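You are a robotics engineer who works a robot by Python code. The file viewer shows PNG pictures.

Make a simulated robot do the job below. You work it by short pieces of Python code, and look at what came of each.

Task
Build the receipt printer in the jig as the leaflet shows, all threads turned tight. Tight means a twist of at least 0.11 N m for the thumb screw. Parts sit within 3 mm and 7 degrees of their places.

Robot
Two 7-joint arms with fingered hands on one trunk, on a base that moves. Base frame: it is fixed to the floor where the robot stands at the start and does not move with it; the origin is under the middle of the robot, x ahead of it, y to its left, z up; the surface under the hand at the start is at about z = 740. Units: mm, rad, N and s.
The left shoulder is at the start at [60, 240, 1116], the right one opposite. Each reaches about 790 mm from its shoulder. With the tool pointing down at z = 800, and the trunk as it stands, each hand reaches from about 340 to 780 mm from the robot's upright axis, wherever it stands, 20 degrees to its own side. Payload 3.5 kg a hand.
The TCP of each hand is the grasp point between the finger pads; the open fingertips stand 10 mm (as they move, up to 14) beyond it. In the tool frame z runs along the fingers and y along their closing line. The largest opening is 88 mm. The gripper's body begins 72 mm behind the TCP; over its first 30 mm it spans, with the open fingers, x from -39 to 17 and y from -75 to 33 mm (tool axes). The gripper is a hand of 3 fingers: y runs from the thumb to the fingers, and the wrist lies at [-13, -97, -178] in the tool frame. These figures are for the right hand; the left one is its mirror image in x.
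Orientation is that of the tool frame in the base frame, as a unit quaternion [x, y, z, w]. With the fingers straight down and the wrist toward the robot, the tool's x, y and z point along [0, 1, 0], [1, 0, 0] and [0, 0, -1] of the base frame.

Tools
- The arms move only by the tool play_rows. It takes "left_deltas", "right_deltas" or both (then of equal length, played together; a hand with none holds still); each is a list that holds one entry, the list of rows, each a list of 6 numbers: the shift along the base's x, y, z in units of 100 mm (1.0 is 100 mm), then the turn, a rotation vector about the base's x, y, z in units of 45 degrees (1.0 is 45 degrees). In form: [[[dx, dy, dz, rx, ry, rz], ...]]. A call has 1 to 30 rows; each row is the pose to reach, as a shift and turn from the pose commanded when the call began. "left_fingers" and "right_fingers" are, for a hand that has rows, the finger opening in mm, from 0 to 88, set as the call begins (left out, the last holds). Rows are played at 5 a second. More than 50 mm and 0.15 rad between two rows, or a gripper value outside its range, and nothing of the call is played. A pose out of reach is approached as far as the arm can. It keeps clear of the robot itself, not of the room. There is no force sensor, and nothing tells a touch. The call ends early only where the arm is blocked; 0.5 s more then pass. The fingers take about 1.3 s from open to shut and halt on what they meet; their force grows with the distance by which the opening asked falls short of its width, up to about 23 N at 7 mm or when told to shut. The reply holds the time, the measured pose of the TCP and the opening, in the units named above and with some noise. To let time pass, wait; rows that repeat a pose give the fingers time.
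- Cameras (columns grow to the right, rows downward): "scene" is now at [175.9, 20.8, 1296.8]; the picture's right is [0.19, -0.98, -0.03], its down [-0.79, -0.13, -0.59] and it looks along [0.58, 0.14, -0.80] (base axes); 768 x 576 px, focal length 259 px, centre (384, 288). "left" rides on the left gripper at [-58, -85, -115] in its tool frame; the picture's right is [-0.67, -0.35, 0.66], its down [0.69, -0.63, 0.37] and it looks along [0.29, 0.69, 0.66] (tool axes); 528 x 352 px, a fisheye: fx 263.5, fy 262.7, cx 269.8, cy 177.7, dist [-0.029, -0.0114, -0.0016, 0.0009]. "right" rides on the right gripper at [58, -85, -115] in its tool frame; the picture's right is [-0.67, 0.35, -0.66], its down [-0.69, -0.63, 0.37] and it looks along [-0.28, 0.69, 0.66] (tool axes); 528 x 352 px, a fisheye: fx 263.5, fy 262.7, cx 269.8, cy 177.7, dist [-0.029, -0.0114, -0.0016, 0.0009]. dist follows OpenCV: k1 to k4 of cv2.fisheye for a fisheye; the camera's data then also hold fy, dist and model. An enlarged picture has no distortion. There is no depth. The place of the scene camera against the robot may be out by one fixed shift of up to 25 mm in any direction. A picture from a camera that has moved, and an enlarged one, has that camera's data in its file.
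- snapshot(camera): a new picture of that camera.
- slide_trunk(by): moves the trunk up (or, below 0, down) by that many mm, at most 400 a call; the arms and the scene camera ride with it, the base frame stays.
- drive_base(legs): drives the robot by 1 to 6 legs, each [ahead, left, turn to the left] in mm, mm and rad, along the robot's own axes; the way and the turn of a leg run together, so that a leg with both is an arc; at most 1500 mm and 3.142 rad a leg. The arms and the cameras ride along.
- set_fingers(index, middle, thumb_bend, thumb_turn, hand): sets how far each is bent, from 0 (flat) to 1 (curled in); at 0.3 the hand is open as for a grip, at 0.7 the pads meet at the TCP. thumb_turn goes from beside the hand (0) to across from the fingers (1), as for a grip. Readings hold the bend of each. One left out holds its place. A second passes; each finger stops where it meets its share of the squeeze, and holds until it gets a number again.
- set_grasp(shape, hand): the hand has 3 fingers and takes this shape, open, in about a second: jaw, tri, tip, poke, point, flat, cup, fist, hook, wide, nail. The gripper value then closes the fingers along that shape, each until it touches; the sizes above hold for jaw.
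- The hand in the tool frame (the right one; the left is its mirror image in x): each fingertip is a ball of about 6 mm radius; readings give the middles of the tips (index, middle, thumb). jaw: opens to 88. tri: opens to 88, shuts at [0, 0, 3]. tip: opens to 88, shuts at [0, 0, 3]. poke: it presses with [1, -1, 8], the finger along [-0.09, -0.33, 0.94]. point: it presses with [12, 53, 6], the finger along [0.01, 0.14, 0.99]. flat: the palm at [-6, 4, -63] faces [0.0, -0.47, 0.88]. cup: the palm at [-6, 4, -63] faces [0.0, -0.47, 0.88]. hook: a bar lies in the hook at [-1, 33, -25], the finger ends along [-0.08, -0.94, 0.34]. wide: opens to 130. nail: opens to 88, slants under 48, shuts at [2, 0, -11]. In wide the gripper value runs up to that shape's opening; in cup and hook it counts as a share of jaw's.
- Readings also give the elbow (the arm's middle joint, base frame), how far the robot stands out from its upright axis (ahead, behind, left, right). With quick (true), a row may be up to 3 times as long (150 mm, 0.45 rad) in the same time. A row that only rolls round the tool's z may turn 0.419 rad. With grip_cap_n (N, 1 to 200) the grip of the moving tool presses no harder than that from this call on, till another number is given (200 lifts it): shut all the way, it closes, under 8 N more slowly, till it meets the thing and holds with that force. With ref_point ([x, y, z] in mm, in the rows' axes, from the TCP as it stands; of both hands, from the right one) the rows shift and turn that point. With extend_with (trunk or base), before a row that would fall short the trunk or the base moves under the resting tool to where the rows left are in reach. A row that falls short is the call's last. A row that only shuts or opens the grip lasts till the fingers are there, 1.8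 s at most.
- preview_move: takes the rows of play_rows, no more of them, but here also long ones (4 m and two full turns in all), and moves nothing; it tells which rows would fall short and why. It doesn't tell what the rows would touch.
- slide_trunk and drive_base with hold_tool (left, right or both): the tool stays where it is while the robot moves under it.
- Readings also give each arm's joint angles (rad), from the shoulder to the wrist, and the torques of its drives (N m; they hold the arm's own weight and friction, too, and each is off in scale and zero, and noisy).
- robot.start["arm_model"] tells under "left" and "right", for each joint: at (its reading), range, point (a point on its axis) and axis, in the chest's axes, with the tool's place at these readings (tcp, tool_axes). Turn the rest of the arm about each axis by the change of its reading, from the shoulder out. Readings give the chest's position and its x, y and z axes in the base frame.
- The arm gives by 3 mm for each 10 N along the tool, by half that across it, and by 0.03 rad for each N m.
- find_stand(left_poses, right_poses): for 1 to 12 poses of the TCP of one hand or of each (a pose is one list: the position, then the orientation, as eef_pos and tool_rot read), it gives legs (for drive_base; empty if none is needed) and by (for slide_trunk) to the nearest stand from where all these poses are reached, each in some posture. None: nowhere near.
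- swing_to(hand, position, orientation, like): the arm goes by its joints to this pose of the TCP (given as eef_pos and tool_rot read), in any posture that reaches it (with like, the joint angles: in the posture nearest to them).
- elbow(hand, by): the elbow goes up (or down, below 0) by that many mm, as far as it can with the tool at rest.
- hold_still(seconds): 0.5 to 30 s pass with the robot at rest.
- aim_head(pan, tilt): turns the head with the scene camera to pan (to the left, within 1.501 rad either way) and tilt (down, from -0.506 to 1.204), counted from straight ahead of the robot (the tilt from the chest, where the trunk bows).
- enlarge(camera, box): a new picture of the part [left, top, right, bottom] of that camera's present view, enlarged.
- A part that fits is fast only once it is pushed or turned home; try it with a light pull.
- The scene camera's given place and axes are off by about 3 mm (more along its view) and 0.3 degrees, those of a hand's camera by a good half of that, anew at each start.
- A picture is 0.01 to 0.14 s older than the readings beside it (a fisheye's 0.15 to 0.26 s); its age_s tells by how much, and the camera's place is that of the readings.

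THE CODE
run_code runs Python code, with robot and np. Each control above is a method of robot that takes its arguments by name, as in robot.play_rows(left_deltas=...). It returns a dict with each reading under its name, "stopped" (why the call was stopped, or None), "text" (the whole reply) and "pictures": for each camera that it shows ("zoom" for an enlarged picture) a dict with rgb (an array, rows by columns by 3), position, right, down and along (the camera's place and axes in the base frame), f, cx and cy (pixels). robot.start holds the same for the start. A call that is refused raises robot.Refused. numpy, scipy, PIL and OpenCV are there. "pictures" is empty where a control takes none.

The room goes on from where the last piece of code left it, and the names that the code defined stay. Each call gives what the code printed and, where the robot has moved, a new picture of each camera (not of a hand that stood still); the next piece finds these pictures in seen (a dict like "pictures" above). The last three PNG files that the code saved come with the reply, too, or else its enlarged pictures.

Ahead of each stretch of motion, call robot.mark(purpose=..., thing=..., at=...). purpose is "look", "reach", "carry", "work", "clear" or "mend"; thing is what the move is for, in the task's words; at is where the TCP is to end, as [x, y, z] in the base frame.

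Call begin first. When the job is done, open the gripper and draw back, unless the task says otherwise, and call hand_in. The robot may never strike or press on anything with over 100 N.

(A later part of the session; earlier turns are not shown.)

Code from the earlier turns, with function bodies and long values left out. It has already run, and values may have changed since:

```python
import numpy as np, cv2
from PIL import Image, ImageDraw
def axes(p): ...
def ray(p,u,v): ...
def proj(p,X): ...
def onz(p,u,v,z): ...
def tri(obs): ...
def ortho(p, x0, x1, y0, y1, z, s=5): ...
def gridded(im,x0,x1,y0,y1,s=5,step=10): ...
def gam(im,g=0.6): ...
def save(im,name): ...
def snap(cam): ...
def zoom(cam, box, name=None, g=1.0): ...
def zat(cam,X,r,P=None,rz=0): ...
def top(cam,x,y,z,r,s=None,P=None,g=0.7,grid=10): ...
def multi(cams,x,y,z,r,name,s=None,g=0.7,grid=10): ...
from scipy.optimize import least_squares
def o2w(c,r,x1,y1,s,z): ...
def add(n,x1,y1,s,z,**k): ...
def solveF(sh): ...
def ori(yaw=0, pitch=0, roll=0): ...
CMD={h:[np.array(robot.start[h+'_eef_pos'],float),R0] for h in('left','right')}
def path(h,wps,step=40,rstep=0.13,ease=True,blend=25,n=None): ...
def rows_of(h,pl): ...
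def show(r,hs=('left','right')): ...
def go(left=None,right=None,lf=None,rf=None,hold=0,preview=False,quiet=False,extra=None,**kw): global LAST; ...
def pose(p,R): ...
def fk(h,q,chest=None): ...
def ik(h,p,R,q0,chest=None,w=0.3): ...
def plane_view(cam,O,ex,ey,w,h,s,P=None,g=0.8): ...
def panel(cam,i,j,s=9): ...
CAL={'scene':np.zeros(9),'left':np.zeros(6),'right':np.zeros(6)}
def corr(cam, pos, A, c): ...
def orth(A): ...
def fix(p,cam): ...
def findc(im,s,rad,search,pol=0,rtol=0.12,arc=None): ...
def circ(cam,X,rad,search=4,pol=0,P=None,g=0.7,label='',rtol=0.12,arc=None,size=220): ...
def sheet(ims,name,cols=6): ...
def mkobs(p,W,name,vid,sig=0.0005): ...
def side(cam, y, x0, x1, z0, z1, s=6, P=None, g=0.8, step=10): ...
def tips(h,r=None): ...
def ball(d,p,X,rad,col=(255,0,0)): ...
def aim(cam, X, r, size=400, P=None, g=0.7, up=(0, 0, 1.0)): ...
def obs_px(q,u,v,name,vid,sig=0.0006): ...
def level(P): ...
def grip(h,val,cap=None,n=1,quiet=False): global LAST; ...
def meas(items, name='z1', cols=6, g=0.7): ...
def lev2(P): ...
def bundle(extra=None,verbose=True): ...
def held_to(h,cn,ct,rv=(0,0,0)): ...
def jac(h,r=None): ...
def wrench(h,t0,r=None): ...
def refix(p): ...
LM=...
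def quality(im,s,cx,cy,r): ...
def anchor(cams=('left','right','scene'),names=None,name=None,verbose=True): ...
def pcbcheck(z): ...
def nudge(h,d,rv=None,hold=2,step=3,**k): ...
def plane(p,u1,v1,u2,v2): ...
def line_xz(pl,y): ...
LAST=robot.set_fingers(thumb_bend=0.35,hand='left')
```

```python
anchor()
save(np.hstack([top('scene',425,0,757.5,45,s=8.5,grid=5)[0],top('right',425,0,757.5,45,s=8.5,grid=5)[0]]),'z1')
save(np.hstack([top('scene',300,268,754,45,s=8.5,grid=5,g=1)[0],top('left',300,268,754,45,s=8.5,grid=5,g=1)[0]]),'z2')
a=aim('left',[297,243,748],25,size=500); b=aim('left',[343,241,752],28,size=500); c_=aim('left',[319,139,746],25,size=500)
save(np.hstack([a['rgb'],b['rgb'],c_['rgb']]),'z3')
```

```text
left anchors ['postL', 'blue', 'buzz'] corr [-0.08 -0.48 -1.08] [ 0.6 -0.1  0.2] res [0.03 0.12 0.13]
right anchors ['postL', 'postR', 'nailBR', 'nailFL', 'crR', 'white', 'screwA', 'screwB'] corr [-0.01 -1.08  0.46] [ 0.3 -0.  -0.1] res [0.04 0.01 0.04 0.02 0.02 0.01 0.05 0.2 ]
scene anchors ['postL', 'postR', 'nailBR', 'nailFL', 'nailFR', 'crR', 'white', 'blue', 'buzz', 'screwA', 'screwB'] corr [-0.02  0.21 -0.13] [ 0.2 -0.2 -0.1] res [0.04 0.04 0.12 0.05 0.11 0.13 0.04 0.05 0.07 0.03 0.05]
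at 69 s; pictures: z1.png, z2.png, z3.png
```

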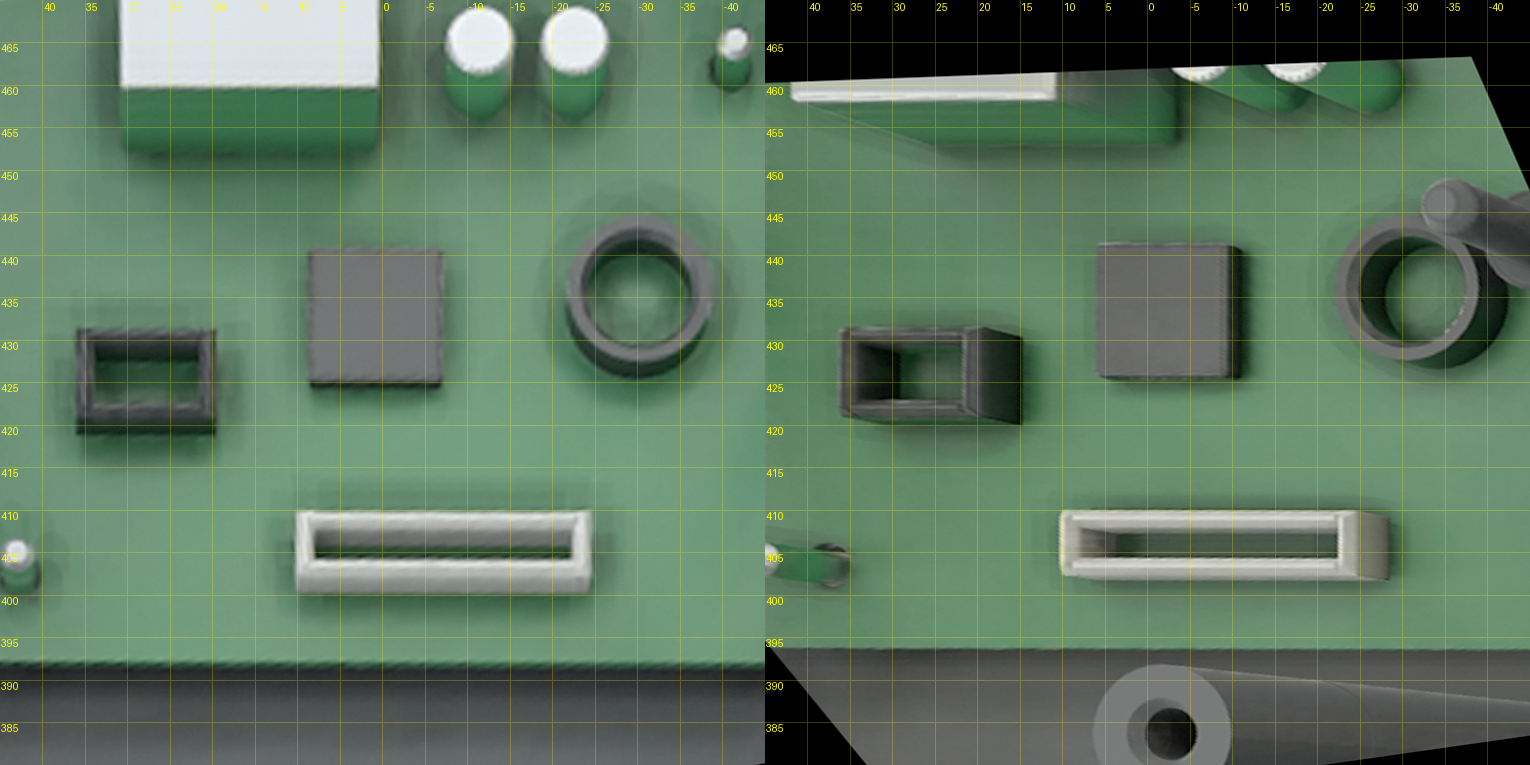

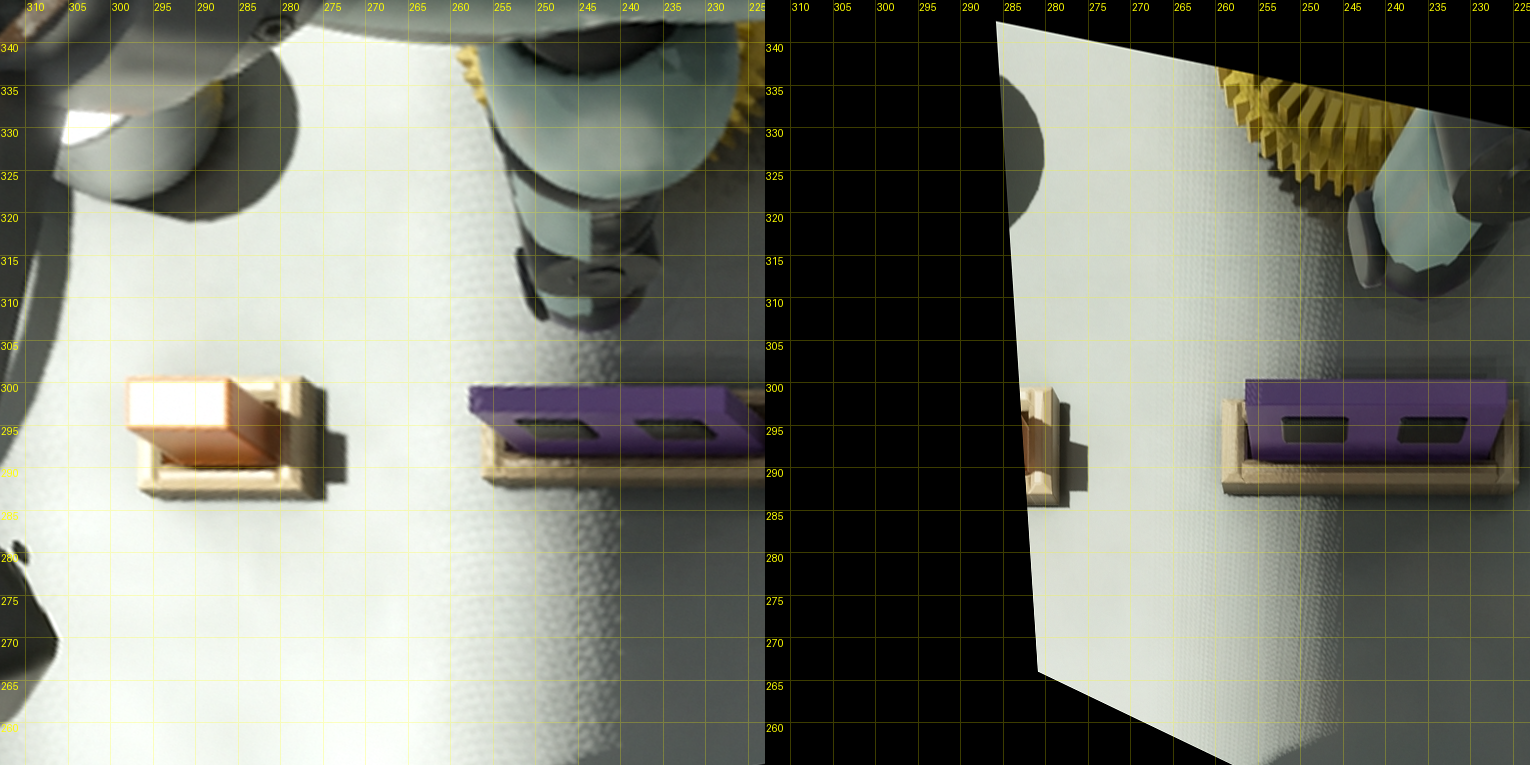

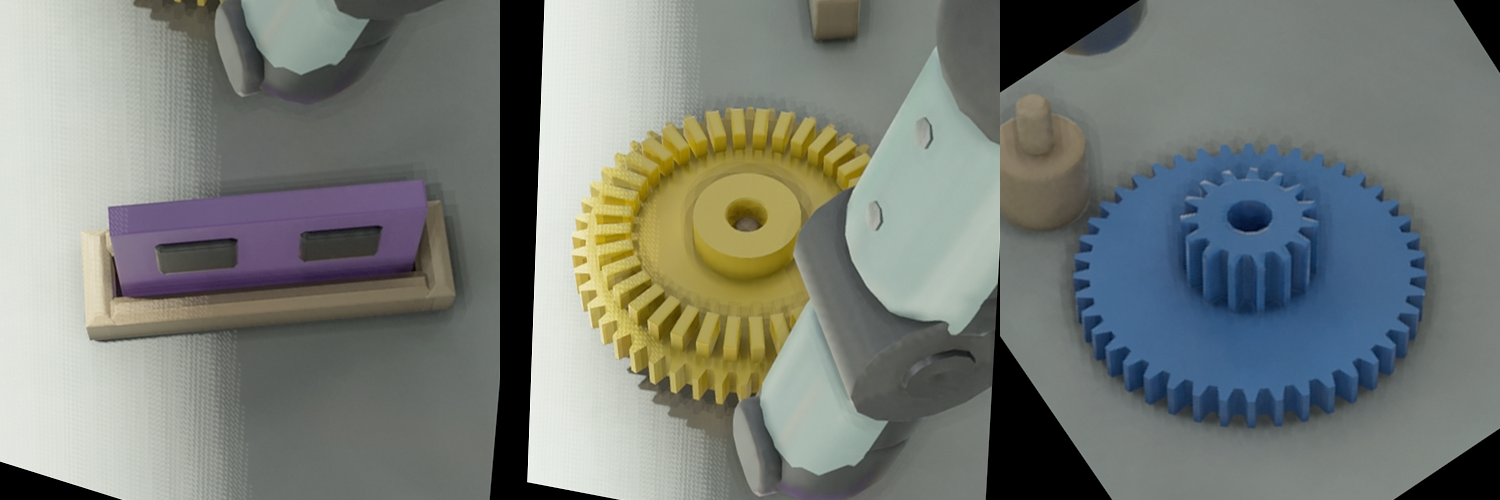

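```python
def true_tcp(h):
    P=snap(h); p0,A0=corr(h,*P['raw'],CAL[h]); p1,A1=P['position'],axes(P)
    T=np.array(LAST[h+'_eef_pos'],float); return p1+A1.T@(A0@(T-p0))
def axes_of(yaw): a=np.radians(yaw); return np.array([-np.sin(a),np.cos(a),0]),np.array([np.cos(a),np.sin(a),0])
off=true_tcp('left')-CMD['left'][0]; print('offset',off.round(2))
xh,yh=axes_of(-70); tgt=np.array([325.2,188.2,753.4])-1.2*yh-2.0*xh
robot.mark(purpose='reach',thing='buzzer',at=[float(x) for x in tgt])
go(left=[(tgt-off+[0,0,13],)],lf=21,n=5)
go(left=[(tgt-off,)],n=3)
r=grip('left',5,cap=10,n=3); print(r['left_bend'])
del LM['buzz']
anchor(('left','scene'),verbose=False)
T=np.array(LAST['left_eef_pos'])
a=aim('left',T+[0,0,0],22,size=500); b=aim('scene',T+[0,0,0],30,size=500); c_=aim('right',T+[0,0,0],30,size=500)
save(np.hstack([a['rgb'],b['rgb'],c_['rgb']]),'z1')
```

```text
offset [-0.11  1.9   0.57]
left t 70.3 pos [324.7 185.9 765. ] err [ 1.7 -0.8 -0.8] rot err [ 0.25 -0.07  0.04] open 24.0 tips [[-5.2, 14.7, 2.2], [8.9, 16.8, 2.9], [0.1, -17.5, 1.1]]
left t 71.2 pos [322.8 186.7 753.2] err [-0.2 -0.   0.4] rot err [ 0.27 -0.19  0.04] open 20.4 tips [[-4.9, 16.3, 2.6], [8.7, 16.4, 3.6], [-0.5, -17.3, 1.8]]
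left t 72.8 pos [322.9 186.6 753.5] err [-0.1 -0.1  0.7] rot err [ 0.27 -0.19  0.04] open 8.2 tips [[-5.0, 7.0, 3.1], [8.5, 8.9, 3.0], [-0.4, -9.2, 2.3]]
[0.7, 0.68, 0.66, 1.0]
at 73 s; pictures: scene, left, z1.png
```

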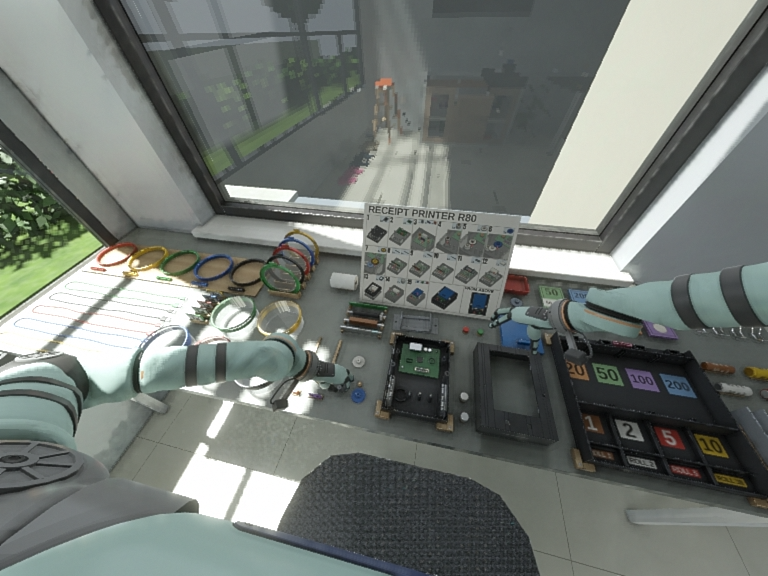

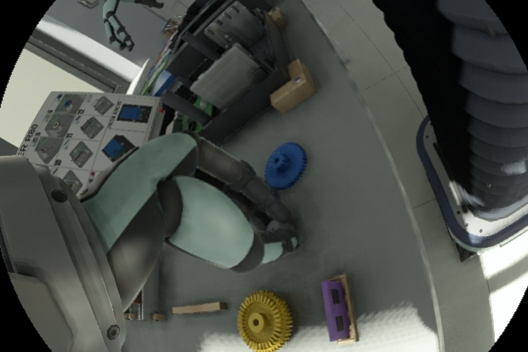

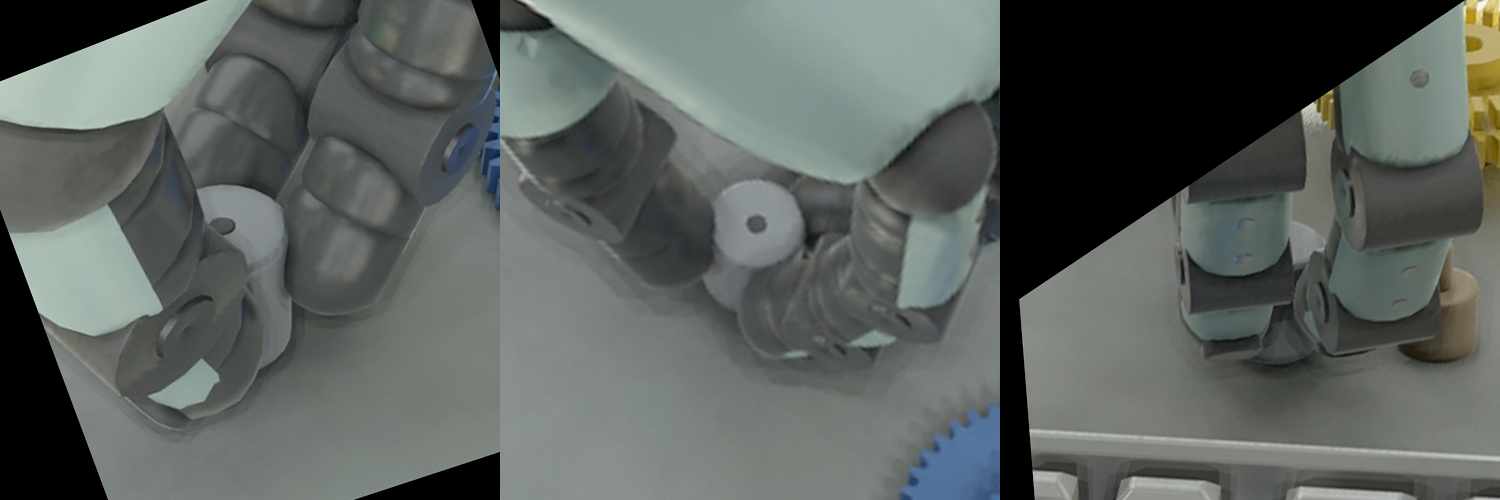

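```python
RING=np.array([436.0,-30.15,757.6])
xh,yh=axes_of(-25); tg=RING-1.0*yh-1.8*xh; tg[2]=775
robot.mark(purpose='carry',thing='buzzer',at=[float(x) for x in tg])
c=CMD['left'][0].copy()
go(left=[(c+[0,0,25],),([345,160,835],ori(-62)),([420,10,850],ori(-30)),(tg+[0,0,55],ori(-25)),(tg,)],blend=15,hold=3)
anchor()
T=np.array(LAST['left_eef_pos'])
a=aim('left',RING+[0,0,8],20,size=600); c_=aim('right',RING+[0,0,8],20,size=600)
save(np.hstack([a['rgb'],c_['rgb']]),'z1')
```

```text
left t 76.8 pos [434.  -31.6 775.2] err [-0.3 -0.2  0.2] rot err [ 0.19  0.12 -0.32] open 6.1 tips [[-5.0, 7.0, 3.1], [9.1, 8.8, 4.1], [0.3, -9.9, 1.6]]
left anchors ['postR', 'screwA'] corr [ 0.19 -2.07 -0.59] [ 0.4  0.3 -0.1] res [0.02 0.1 ]
right anchors ['postL', 'postR', 'nailBR', 'nailFL', 'crR', 'white', 'screwA', 'screwB'] corr [-0.78 -1.73  0.08] [ 0.6 -0.4  0.9] res [0.04 0.05 0.02 0.   0.04 0.04 0.02 0.01]
scene anchors ['postR', 'nailBR', 'nailFL', 'nailFR', 'crR', 'blue', 'screwA', 'screwB'] corr [-0.11  0.19 -0.01] [ 0.2 -0.1 -0.3] res [0.06 0.12 0.04 0.12 0.1  0.08 0.02 0.05]
at 77 s; pictures: scene, left, z1.png
```

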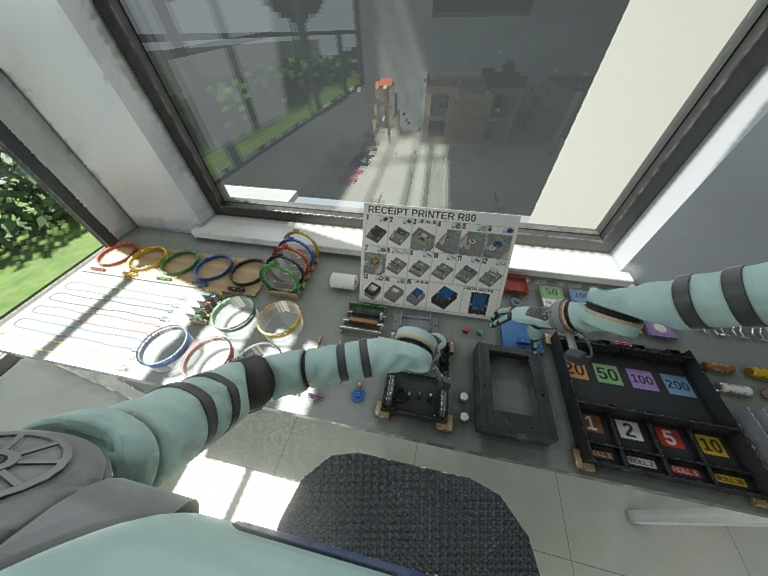

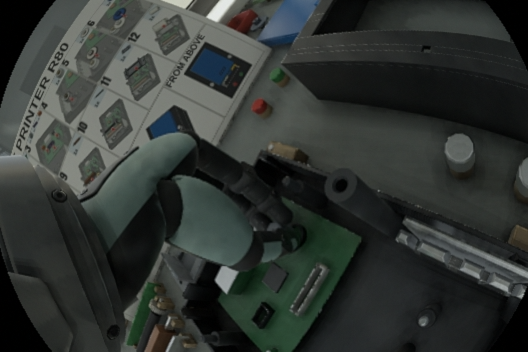

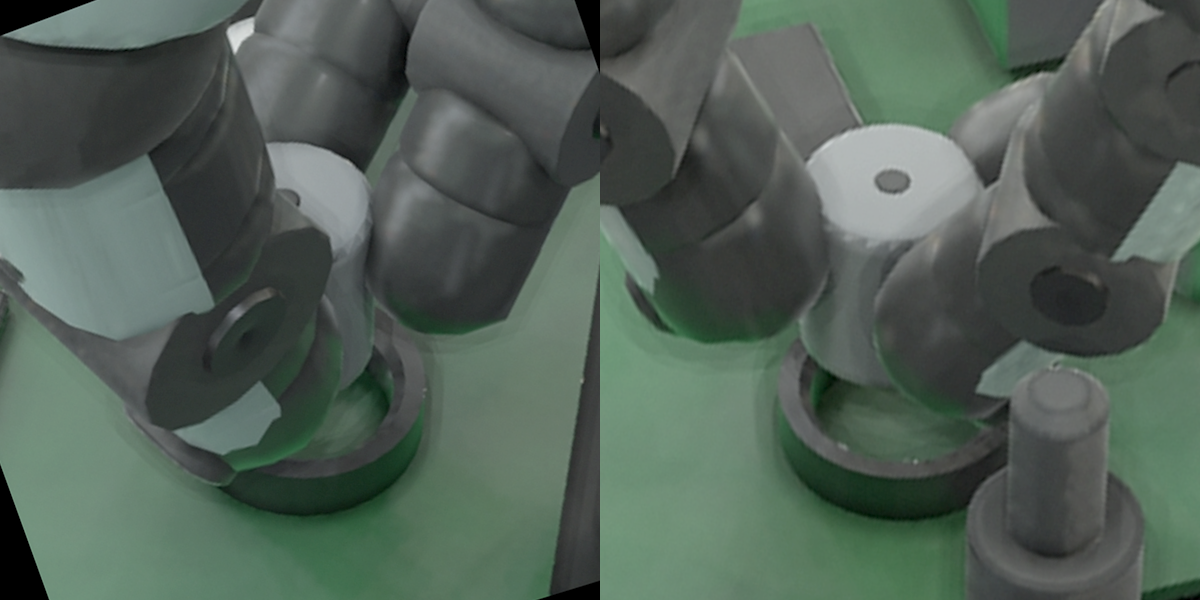

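```python
def circle3(C,rad,ax=(0,0,1.),n=180):
    ax=np.asarray(ax,float); ax=ax/np.linalg.norm(ax); a=np.cross(ax,[0,1,0.] if abs(ax[1])<0.9 else [1.,0,0]); a/=np.linalg.norm(a); b=np.cross(ax,a); th=np.linspace(0,2*np.pi,n)
    return np.asarray(C)+rad*(np.cos(th)[:,None]*a+np.sin(th)[:,None]*b)
def dist_poly(uv,pt):
    A,B=uv[:-1],uv[1:]; d=B-A; t=np.clip(((pt-A)*d).sum(1)/np.maximum((d*d).sum(1),1e-9),0,1); e=pt-(A+t[:,None]*d); i=np.argmin((e*e).sum(1))
    return np.sign(d[i,0]*e[i,1]-d[i,1]*e[i,0])*np.linalg.norm(e[i])
def overlay(views,curves,name='z1'):
    ims=[]
    for q in views:
        I=Image.fromarray(q['rgb']); d=ImageDraw.Draw(I)
        for cv,col in curves: d.line([tuple(u) for u in proj(q,np.asarray(cv,float))],fill=col)
        ims.append(np.array(I))
    save(np.hstack(ims),name)
def fit(model,x0,data,sig=None):
    # model(x) -> dict of curves; data: (view, curve name, [(u,v),...])
    x0=np.array(x0,float)
    def f(x):
        M=model(x); r=[]
        for q,n,pts in data:
            uv=proj(q,np.asarray(M[n],float))
            for p_ in pts: r+=list(uv-p_) if uv.ndim==1 else [dist_poly(uv,np.array(p_,float))]
        return np.r_[np.array(r)/2,(x-x0)/sig] if sig is not None else np.array(r)/2
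    r=least_squares(f,x0,loss='soft_l1',diff_step=None,x_scale=1.0); print('fit',r.x.round(2),'res px',(r.fun*2).round(0)[:40]); return r.x
def cyl(h,rad,rtop=None):
    def m(x):
        B=np.array(x[:3]); ax=np.array([np.radians(x[3]),np.radians(x[4]),1.]); ax/=np.linalg.norm(ax)
        return dict(bot=circle3(B,rad,ax),top=circle3(B+h*ax,rtop or rad,ax),tc=B+h*ax)
    return m
m=cyl(13.7,6,5.8)
x=fit(m,[436,-30,761,0,0],[(a,'top',[(300,142),(340,155),(368,190)]),(a,'bot',[(372,345),(360,372),(340,392)]),(c_,'tc',[(292,181)]),(c_,'bot',[(201,330),(215,362),(250,380),(290,388)])],sig=np.array([9,9,9,5,5.]))
M=m(x); overlay([a,c_],[(M['bot'],'red'),(M['top'],'red'),(circle3(RING,8.5),'yellow'),(circle3(RING-[0,0,4.9],8.5),'yellow')])
```

```text
fit [435.71 -29.05 761.63   0.91   1.71] res px [-6. -3.  1.  1.  1.  2. -1.  0.  0. -1. -6. -6. -0.  0.  0.  0.  1.]
at 77 s; pictures: z1.png
```

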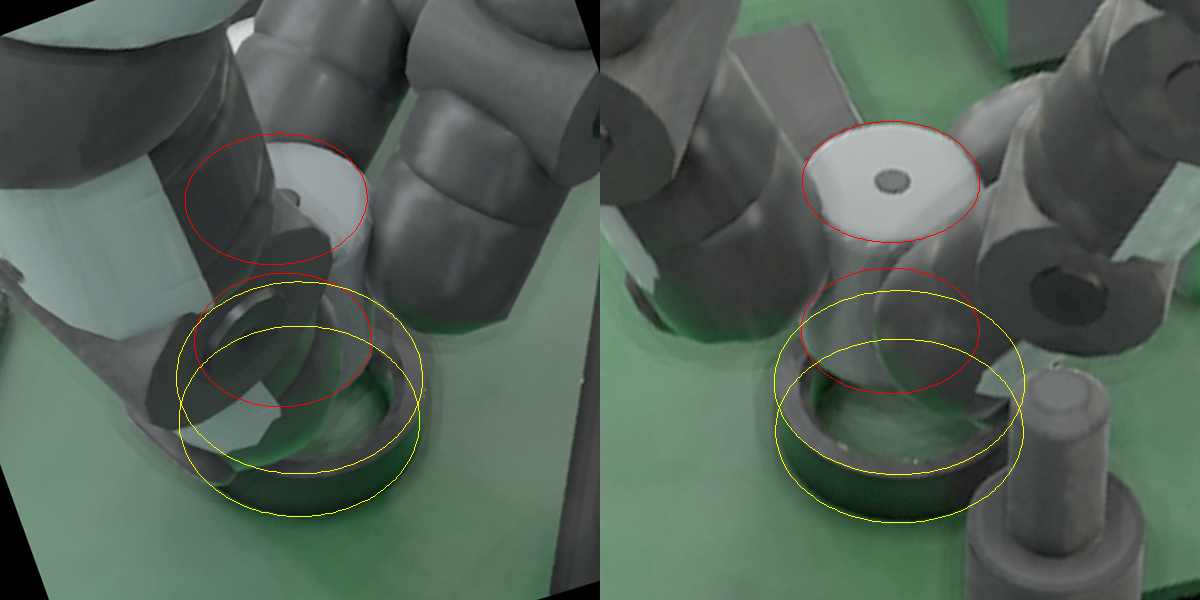

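```python
t0=LAST['left_joint torques']; c=CMD['left'][0].copy()
robot.mark(purpose='work',thing='buzzer',at=[434.7,-32.5,766])
r=go(left=[(c+[0.4,-1.1,-1.5],),(c+[0.4,-1.1,-6.5],)],step=1.6,blend=0,ease=False,hold=2); print(wrench('left',t0))
anchor(('left','right'),verbose=False)
a=aim('left',RING+[0,0,5],20,size=500); c_=aim('right',RING+[0,0,5],20,size=500)
M=m([436.1,-30.2,755.1,0,0]); overlay([a,c_],[(M['top'],'red'),(circle3(RING,8.5),'yellow')])
```

```text
left t 78.6 pos [433.8 -34.  768.4] err [-0.9 -1.5 -0.1] rot err [ 0.19  0.12 -0.32] open 6.0 tips [[-5.0, 7.0, 3.1], [9.1, 8.8, 4.1], [0.3, -9.9, 1.6]]
(array([ 0.17,  0.74,  1.17, -0.1 , -0.03, -0.04]), array([0.4, 0.2, 1.1]))
at 79 s; pictures: scene, left, z1.png
```

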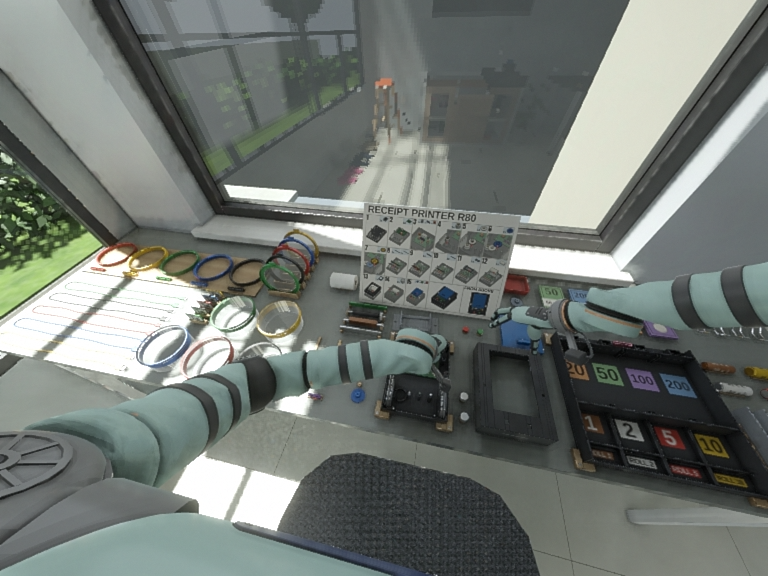

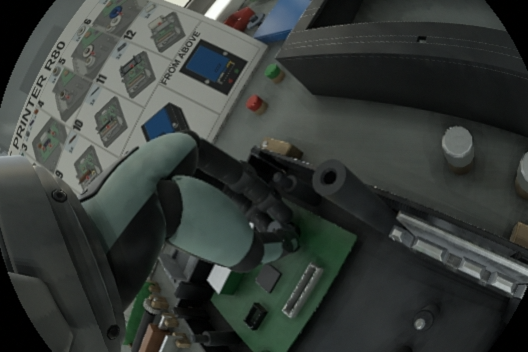

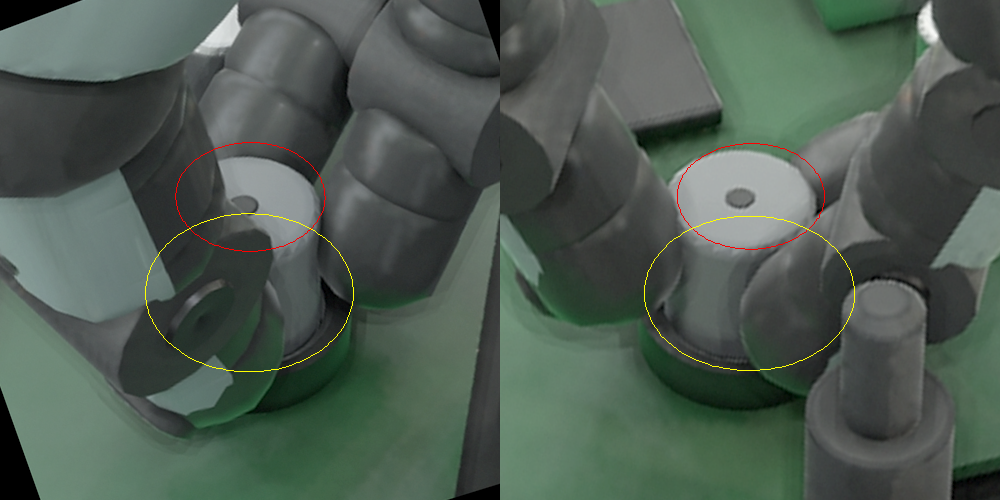

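```python
c=CMD['left'][0].copy()
r=go(left=[(c+[0.6,0.2,-2],),(c+[0.6,0.2,-6.5],)],step=1.7,blend=0,ease=False,hold=1); print('press',wrench('left',t0))
anchor(('right',),verbose=False); q1=aim('right',RING+[0,0,5],20,size=500)
r=go(left=[(c+[0.6,0.2,-0.8],)],step=3,ease=False,hold=2); print('pull',wrench('left',t0))
anchor(('right',),verbose=False); q2=aim('right',RING+[0,0,5],20,size=500)
M=m([436.1,-30.2,752.7,0,0]); overlay([q1,q2],[(M['top'],'red'),(circle3(RING,8.5),'yellow')])
```

```text
left t 80.1 pos [434.4 -31.9 765.7] err [-0.9  0.4  3.7] rot err [ 0.12 -0.19 -0.32] open 6.5 tips [[-4.3, 6.4, 2.3], [9.0, 7.7, 2.0], [0.3, -9.9, 1.6]]
press (array([-1.92,  0.67, 10.26, -0.3 , -0.35, -0.05]), array([-0.3, -0.8, 10.1]))
left t 81.4 pos [435.2 -33.2 769. ] err [-0.1 -0.9  1.3] rot err [ 0.25  0.03 -0.32] open 5.3 tips [[-5.3, 7.4, 3.9], [10.4, 7.9, 2.4], [0.3, -9.9, 1.6]]
pull (array([-1.32,  0.99,  1.52, -0.12, -0.01, -0.03]), array([-1.1,  0.4,  1.3]))
at 81 s; pictures: scene, z1.png
```

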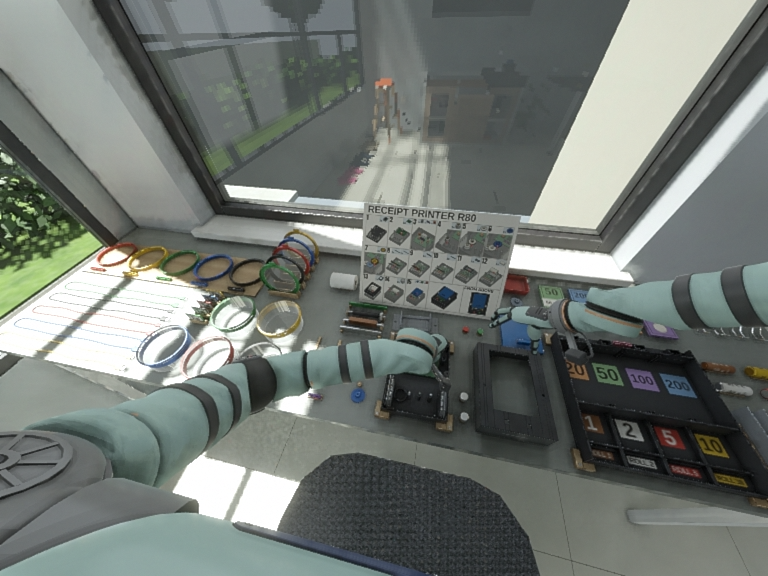

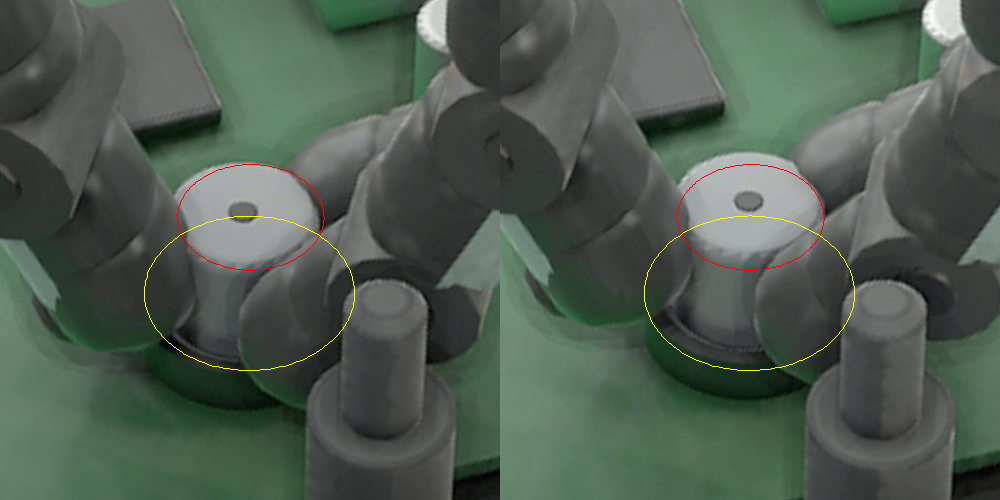

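```python
r=go(left=[(c+[0.6,0.2,-5],)],step=3,ease=False); print(wrench('left',t0))
robot.mark(purpose='clear',thing='buzzer',at=[435,-32,800])
r=go(left=[(c+[0.6,0.2,-2.5],)],lf=16,n=2,hold=1,extra=dict(grip_cap_n=200))
robot.mark(purpose='reach',thing='purple module',at=[297,240,778])
wp=[(c+[0,0,30],),([420,-10,850],ori(-20)),([340,170,845],ori(-5)),([297,239.5,800],ori(0)),([297,239.5,776],)]
go(left=wp,blend=15,preview=True)
```

```text
left t 82.3 pos [436.6 -34.5 765.6] err [ 1.3 -2.2  2.1] rot err [ 0.22 -0.13 -0.32] open 7.2 tips [[-4.3, 6.3, 3.1], [10.5, 8.1, 2.0], [-0.5, -10.4, 1.6]]
(array([-1.26,  1.06,  7.15, -0.31, -0.17, -0.11]), array([-0.4, -0.5,  6.9]))
left t 83.4 pos [433.8 -32.6 767.2] err [-1.5 -0.3  1.2] rot err [ 0.19  0.12 -0.32] open 15.0 tips [[-4.8, 10.7, 2.6], [8.8, 12.5, 2.9], [-0.2, -15.5, 1.6]]
12 every row is in reach
left fingertips at the last pose, as now bent (base frame): [[308.0, 235.0, 773.0], [310.0, 249.0, 773.0], [282.0, 240.0, 774.0]]
at 83 s; pictures: scene, left
```

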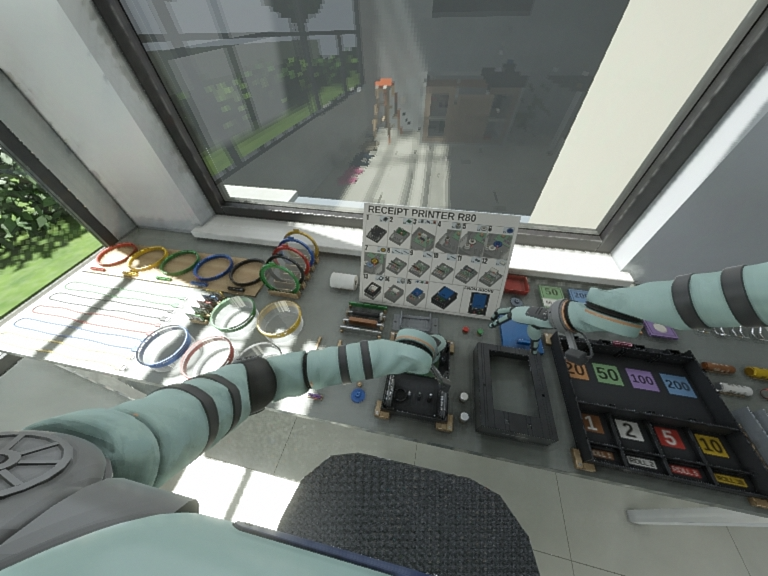

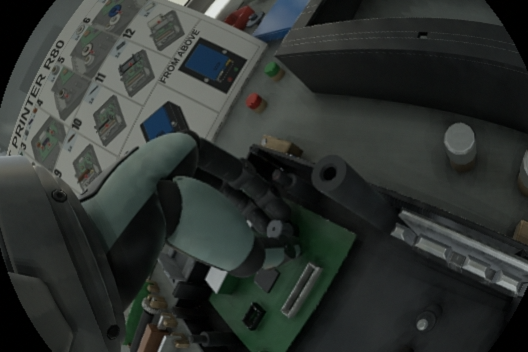

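```python
r=go(left=wp,blend=15,hold=2)
anchor()
save(np.hstack([top('scene',300,266,756.2,42,s=9,grid=5,g=1)[0],top('left',300,266,756.2,42,s=9,grid=5,g=1)[0]]),'z2')
q1=aim('right',RING+[0,0,5],20,size=500); q2=aim('scene',RING+[0,0,5],20,size=500)
M=m([436.1,-30.2,753.0,0,0]); overlay([q1,q2],[(M['top'],'red'),(circle3(RING,8.5),'yellow')])
```

```text
left t 86.3 pos [294.8 238.2 774.9] err [-2.2 -1.3 -1.1] rot err [ 0.08 -0.08  0.24] open 15.2 tips [[-5.2, 13.8, 3.3], [10.9, 13.6, 3.9], [-0.2, -15.5, 1.6]]
left anchors ['white', 'blue'] corr [-0.23 -0.03  0.35] [-0.7 -0.1 -0.3] res [0.08 0.08]
right anchors ['postL', 'postR', 'nailBR', 'nailFL', 'crR', 'white', 'screwA', 'screwB'] corr [-0.28 -0.47  0.06] [-0.4  0.7 -0.9] res [0.05 0.03 0.06 0.07 0.02 0.02 0.05 0.21]
scene anchors ['postL', 'postR', 'nailBR', 'nailFL', 'nailFR', 'crR', 'white', 'blue', 'screwA', 'screwB'] corr [ 0.01  0.2  -0.11] [ 0.2 -0.2 -0.2] res [0.08 0.04 0.11 0.04 0.12 0.13 0.03 0.06 0.02 0.06]
at 86 s; pictures: scene, left, z2.png, z1.png
```

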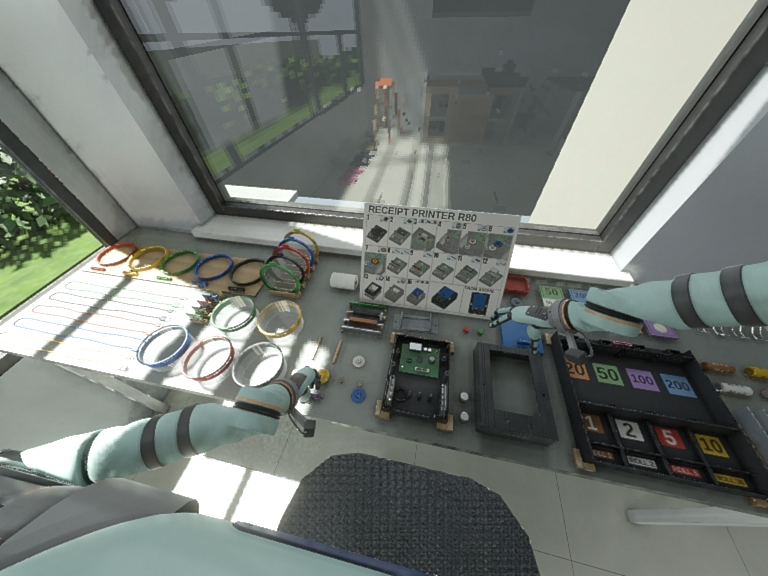

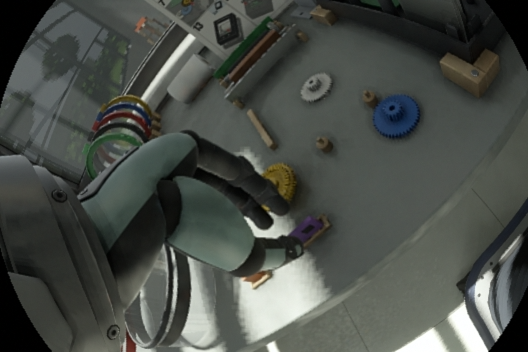

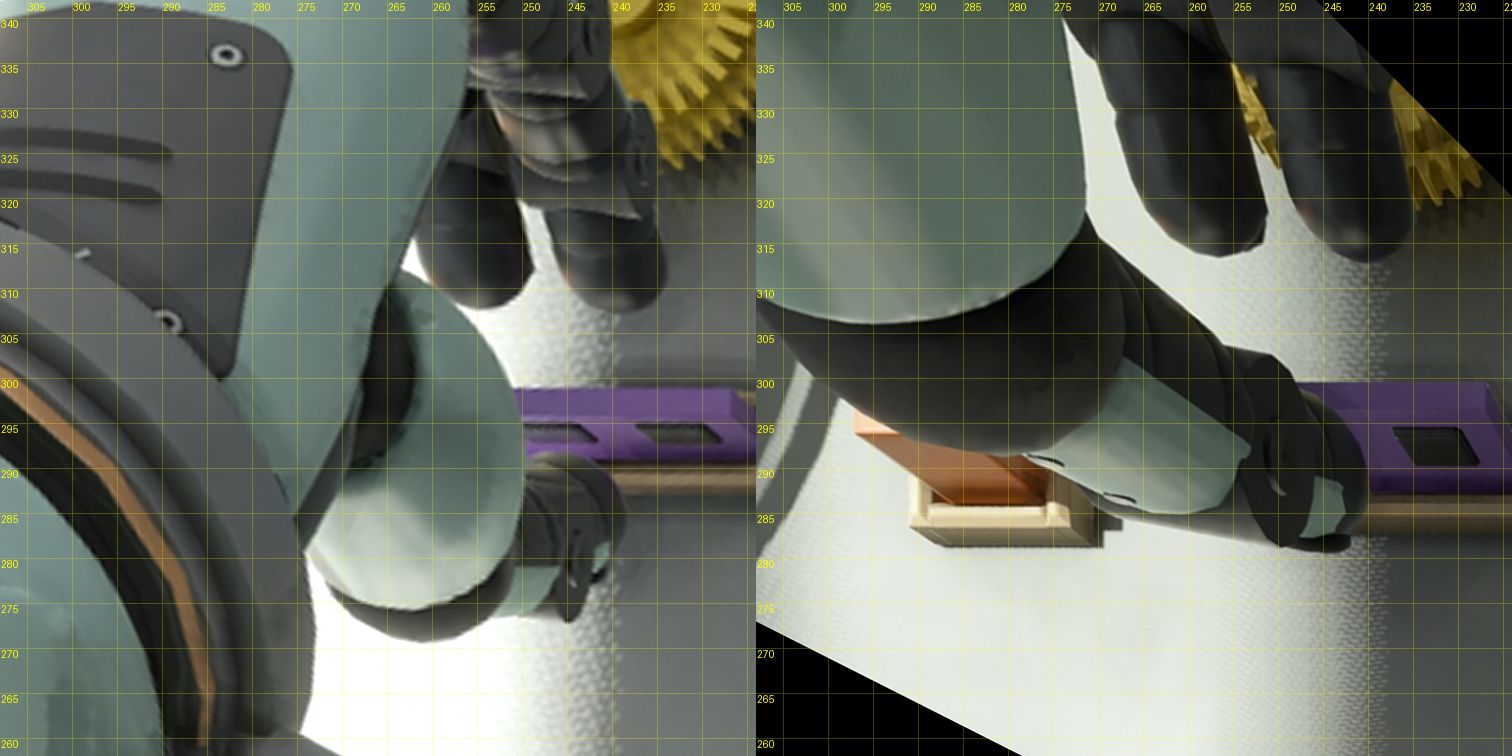

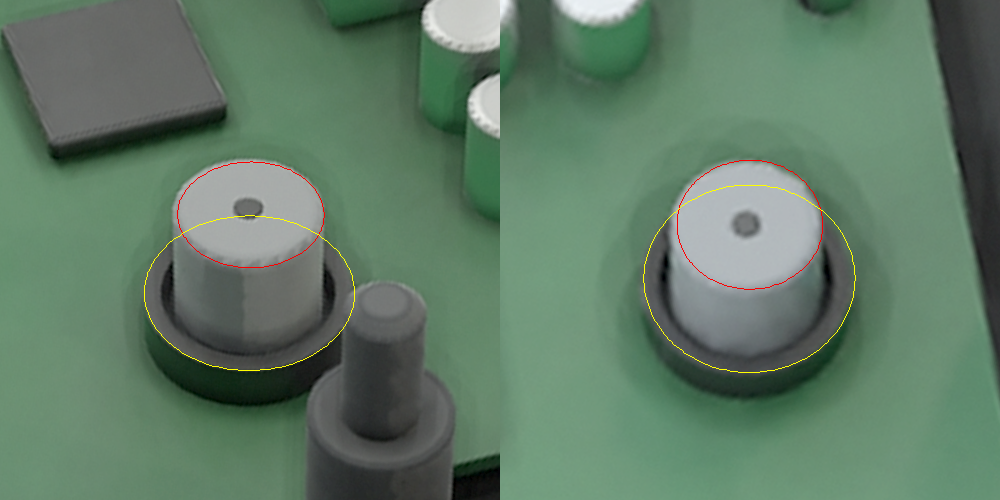

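```python
off=true_tcp('left')-CMD['left'][0]; print('offset',off.round(2))
tgt=np.array([297.2,239.6,756.3])
robot.mark(purpose='reach',thing='purple module',at=[float(x) for x in tgt])
go(left=[(tgt-off+[0,0,10],),(tgt-off,)],step=8,blend=3)
r=grip('left',0,cap=12,n=3); print(r['left_bend'])
anchor(('left','scene'),verbose=False)
T=np.array(LAST['left_eef_pos'])
a=aim('left',T+[0,0,-3],24,size=500); b=aim('scene',T+[0,0,0],30,size=500); c_=aim('right',T+[0,0,0],30,size=500)
save(np.hstack([a['rgb'],b['rgb'],c_['rgb']]),'z1')
```

```text
offset [-1.93 -1.   -1.2 ]
left t 87.4 pos [298.1 242.1 757.7] err [-1.   1.5  0.2] rot err [-0.    0.    0.16] open 15.2 tips [[-5.2, 13.8, 3.3], [10.9, 13.6, 3.9], [-0.2, -15.5, 1.6]]
left t 88.8 pos [298.2 242.3 757.7] err [-0.9  1.7  0.2] rot err [ 0.08 -0.08  0.16] open 0.1 tips [[-3.5, 3.9, 3.4], [8.4, 3.0, 3.1], [0.3, -6.3, 2.5]]
[0.7, 0.71, 0.69, 1.0]
at 89 s; pictures: scene, left, z1.png
```

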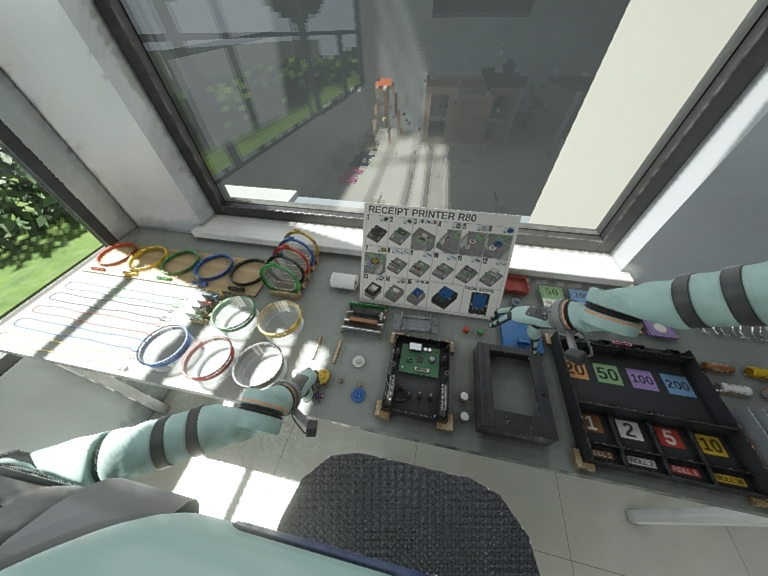

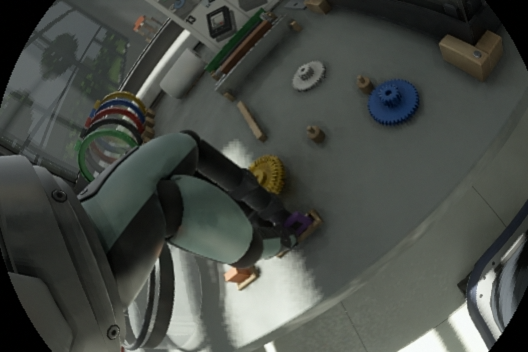

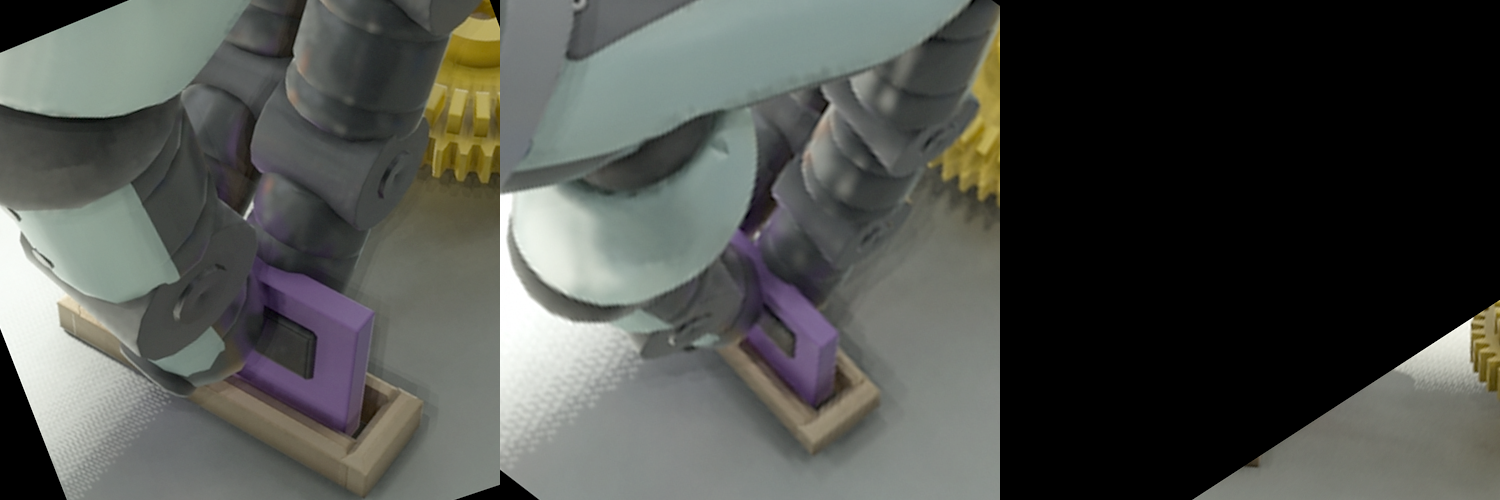

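```python
CONN=np.array([406.05,-7.25,757.6]); tg=np.array([407.3,-6.1,778.8])
robot.mark(purpose='carry',thing='purple module',at=[float(x) for x in tg])
c=CMD['left'][0].copy()
go(left=[(c+[0,0,10],)],n=2,quiet=True)
go(left=[(c+[0,0,40],),([340,170,845],),([400,20,855],),(tg+[0,0,50],),(tg,)],blend=15,hold=3)
anchor()
a=aim('left',CONN+[0,0,8],24,size=700); c_=aim('right',CONN+[0,0,8],24,size=700)
save(np.hstack([a['rgb'],c_['rgb']]),'z1')
```

```text
left t 92.4 pos [408.5  -6.5 779.4] err [ 1.2 -0.4  0.6] rot err [ 0.08 -0.08  0.16] open 0.1 tips [[-6.9, 2.6, 4.4], [9.0, 3.5, 3.9], [-0.9, -6.7, 1.8]]
left anchors ['postL', 'postR', 'nailBR', 'nailFR', 'crR', 'white', 'screwA'] corr [ 0.88 -0.01 -0.  ] [ 0.2  1.  -0.3] res [0.13 0.07 0.05 0.24 0.16 0.1  0.03]
right anchors ['postR', 'nailBR', 'nailFL', 'crR', 'screwA', 'screwB'] corr [ 0.14 -0.38  0.2 ] [0.6 0.7 0.2] res [0.05 0.03 0.03 0.02 0.03 0.03]
scene anchors ['postR', 'nailBR', 'nailFL', 'nailFR', 'crR', 'white', 'screwB'] corr [-0.15  0.19 -0.09] [ 0.2 -0.1 -0.2] res [0.04 0.12 0.02 0.09 0.1  0.07 0.06]
at 92 s; pictures: scene, left, z1.png
```

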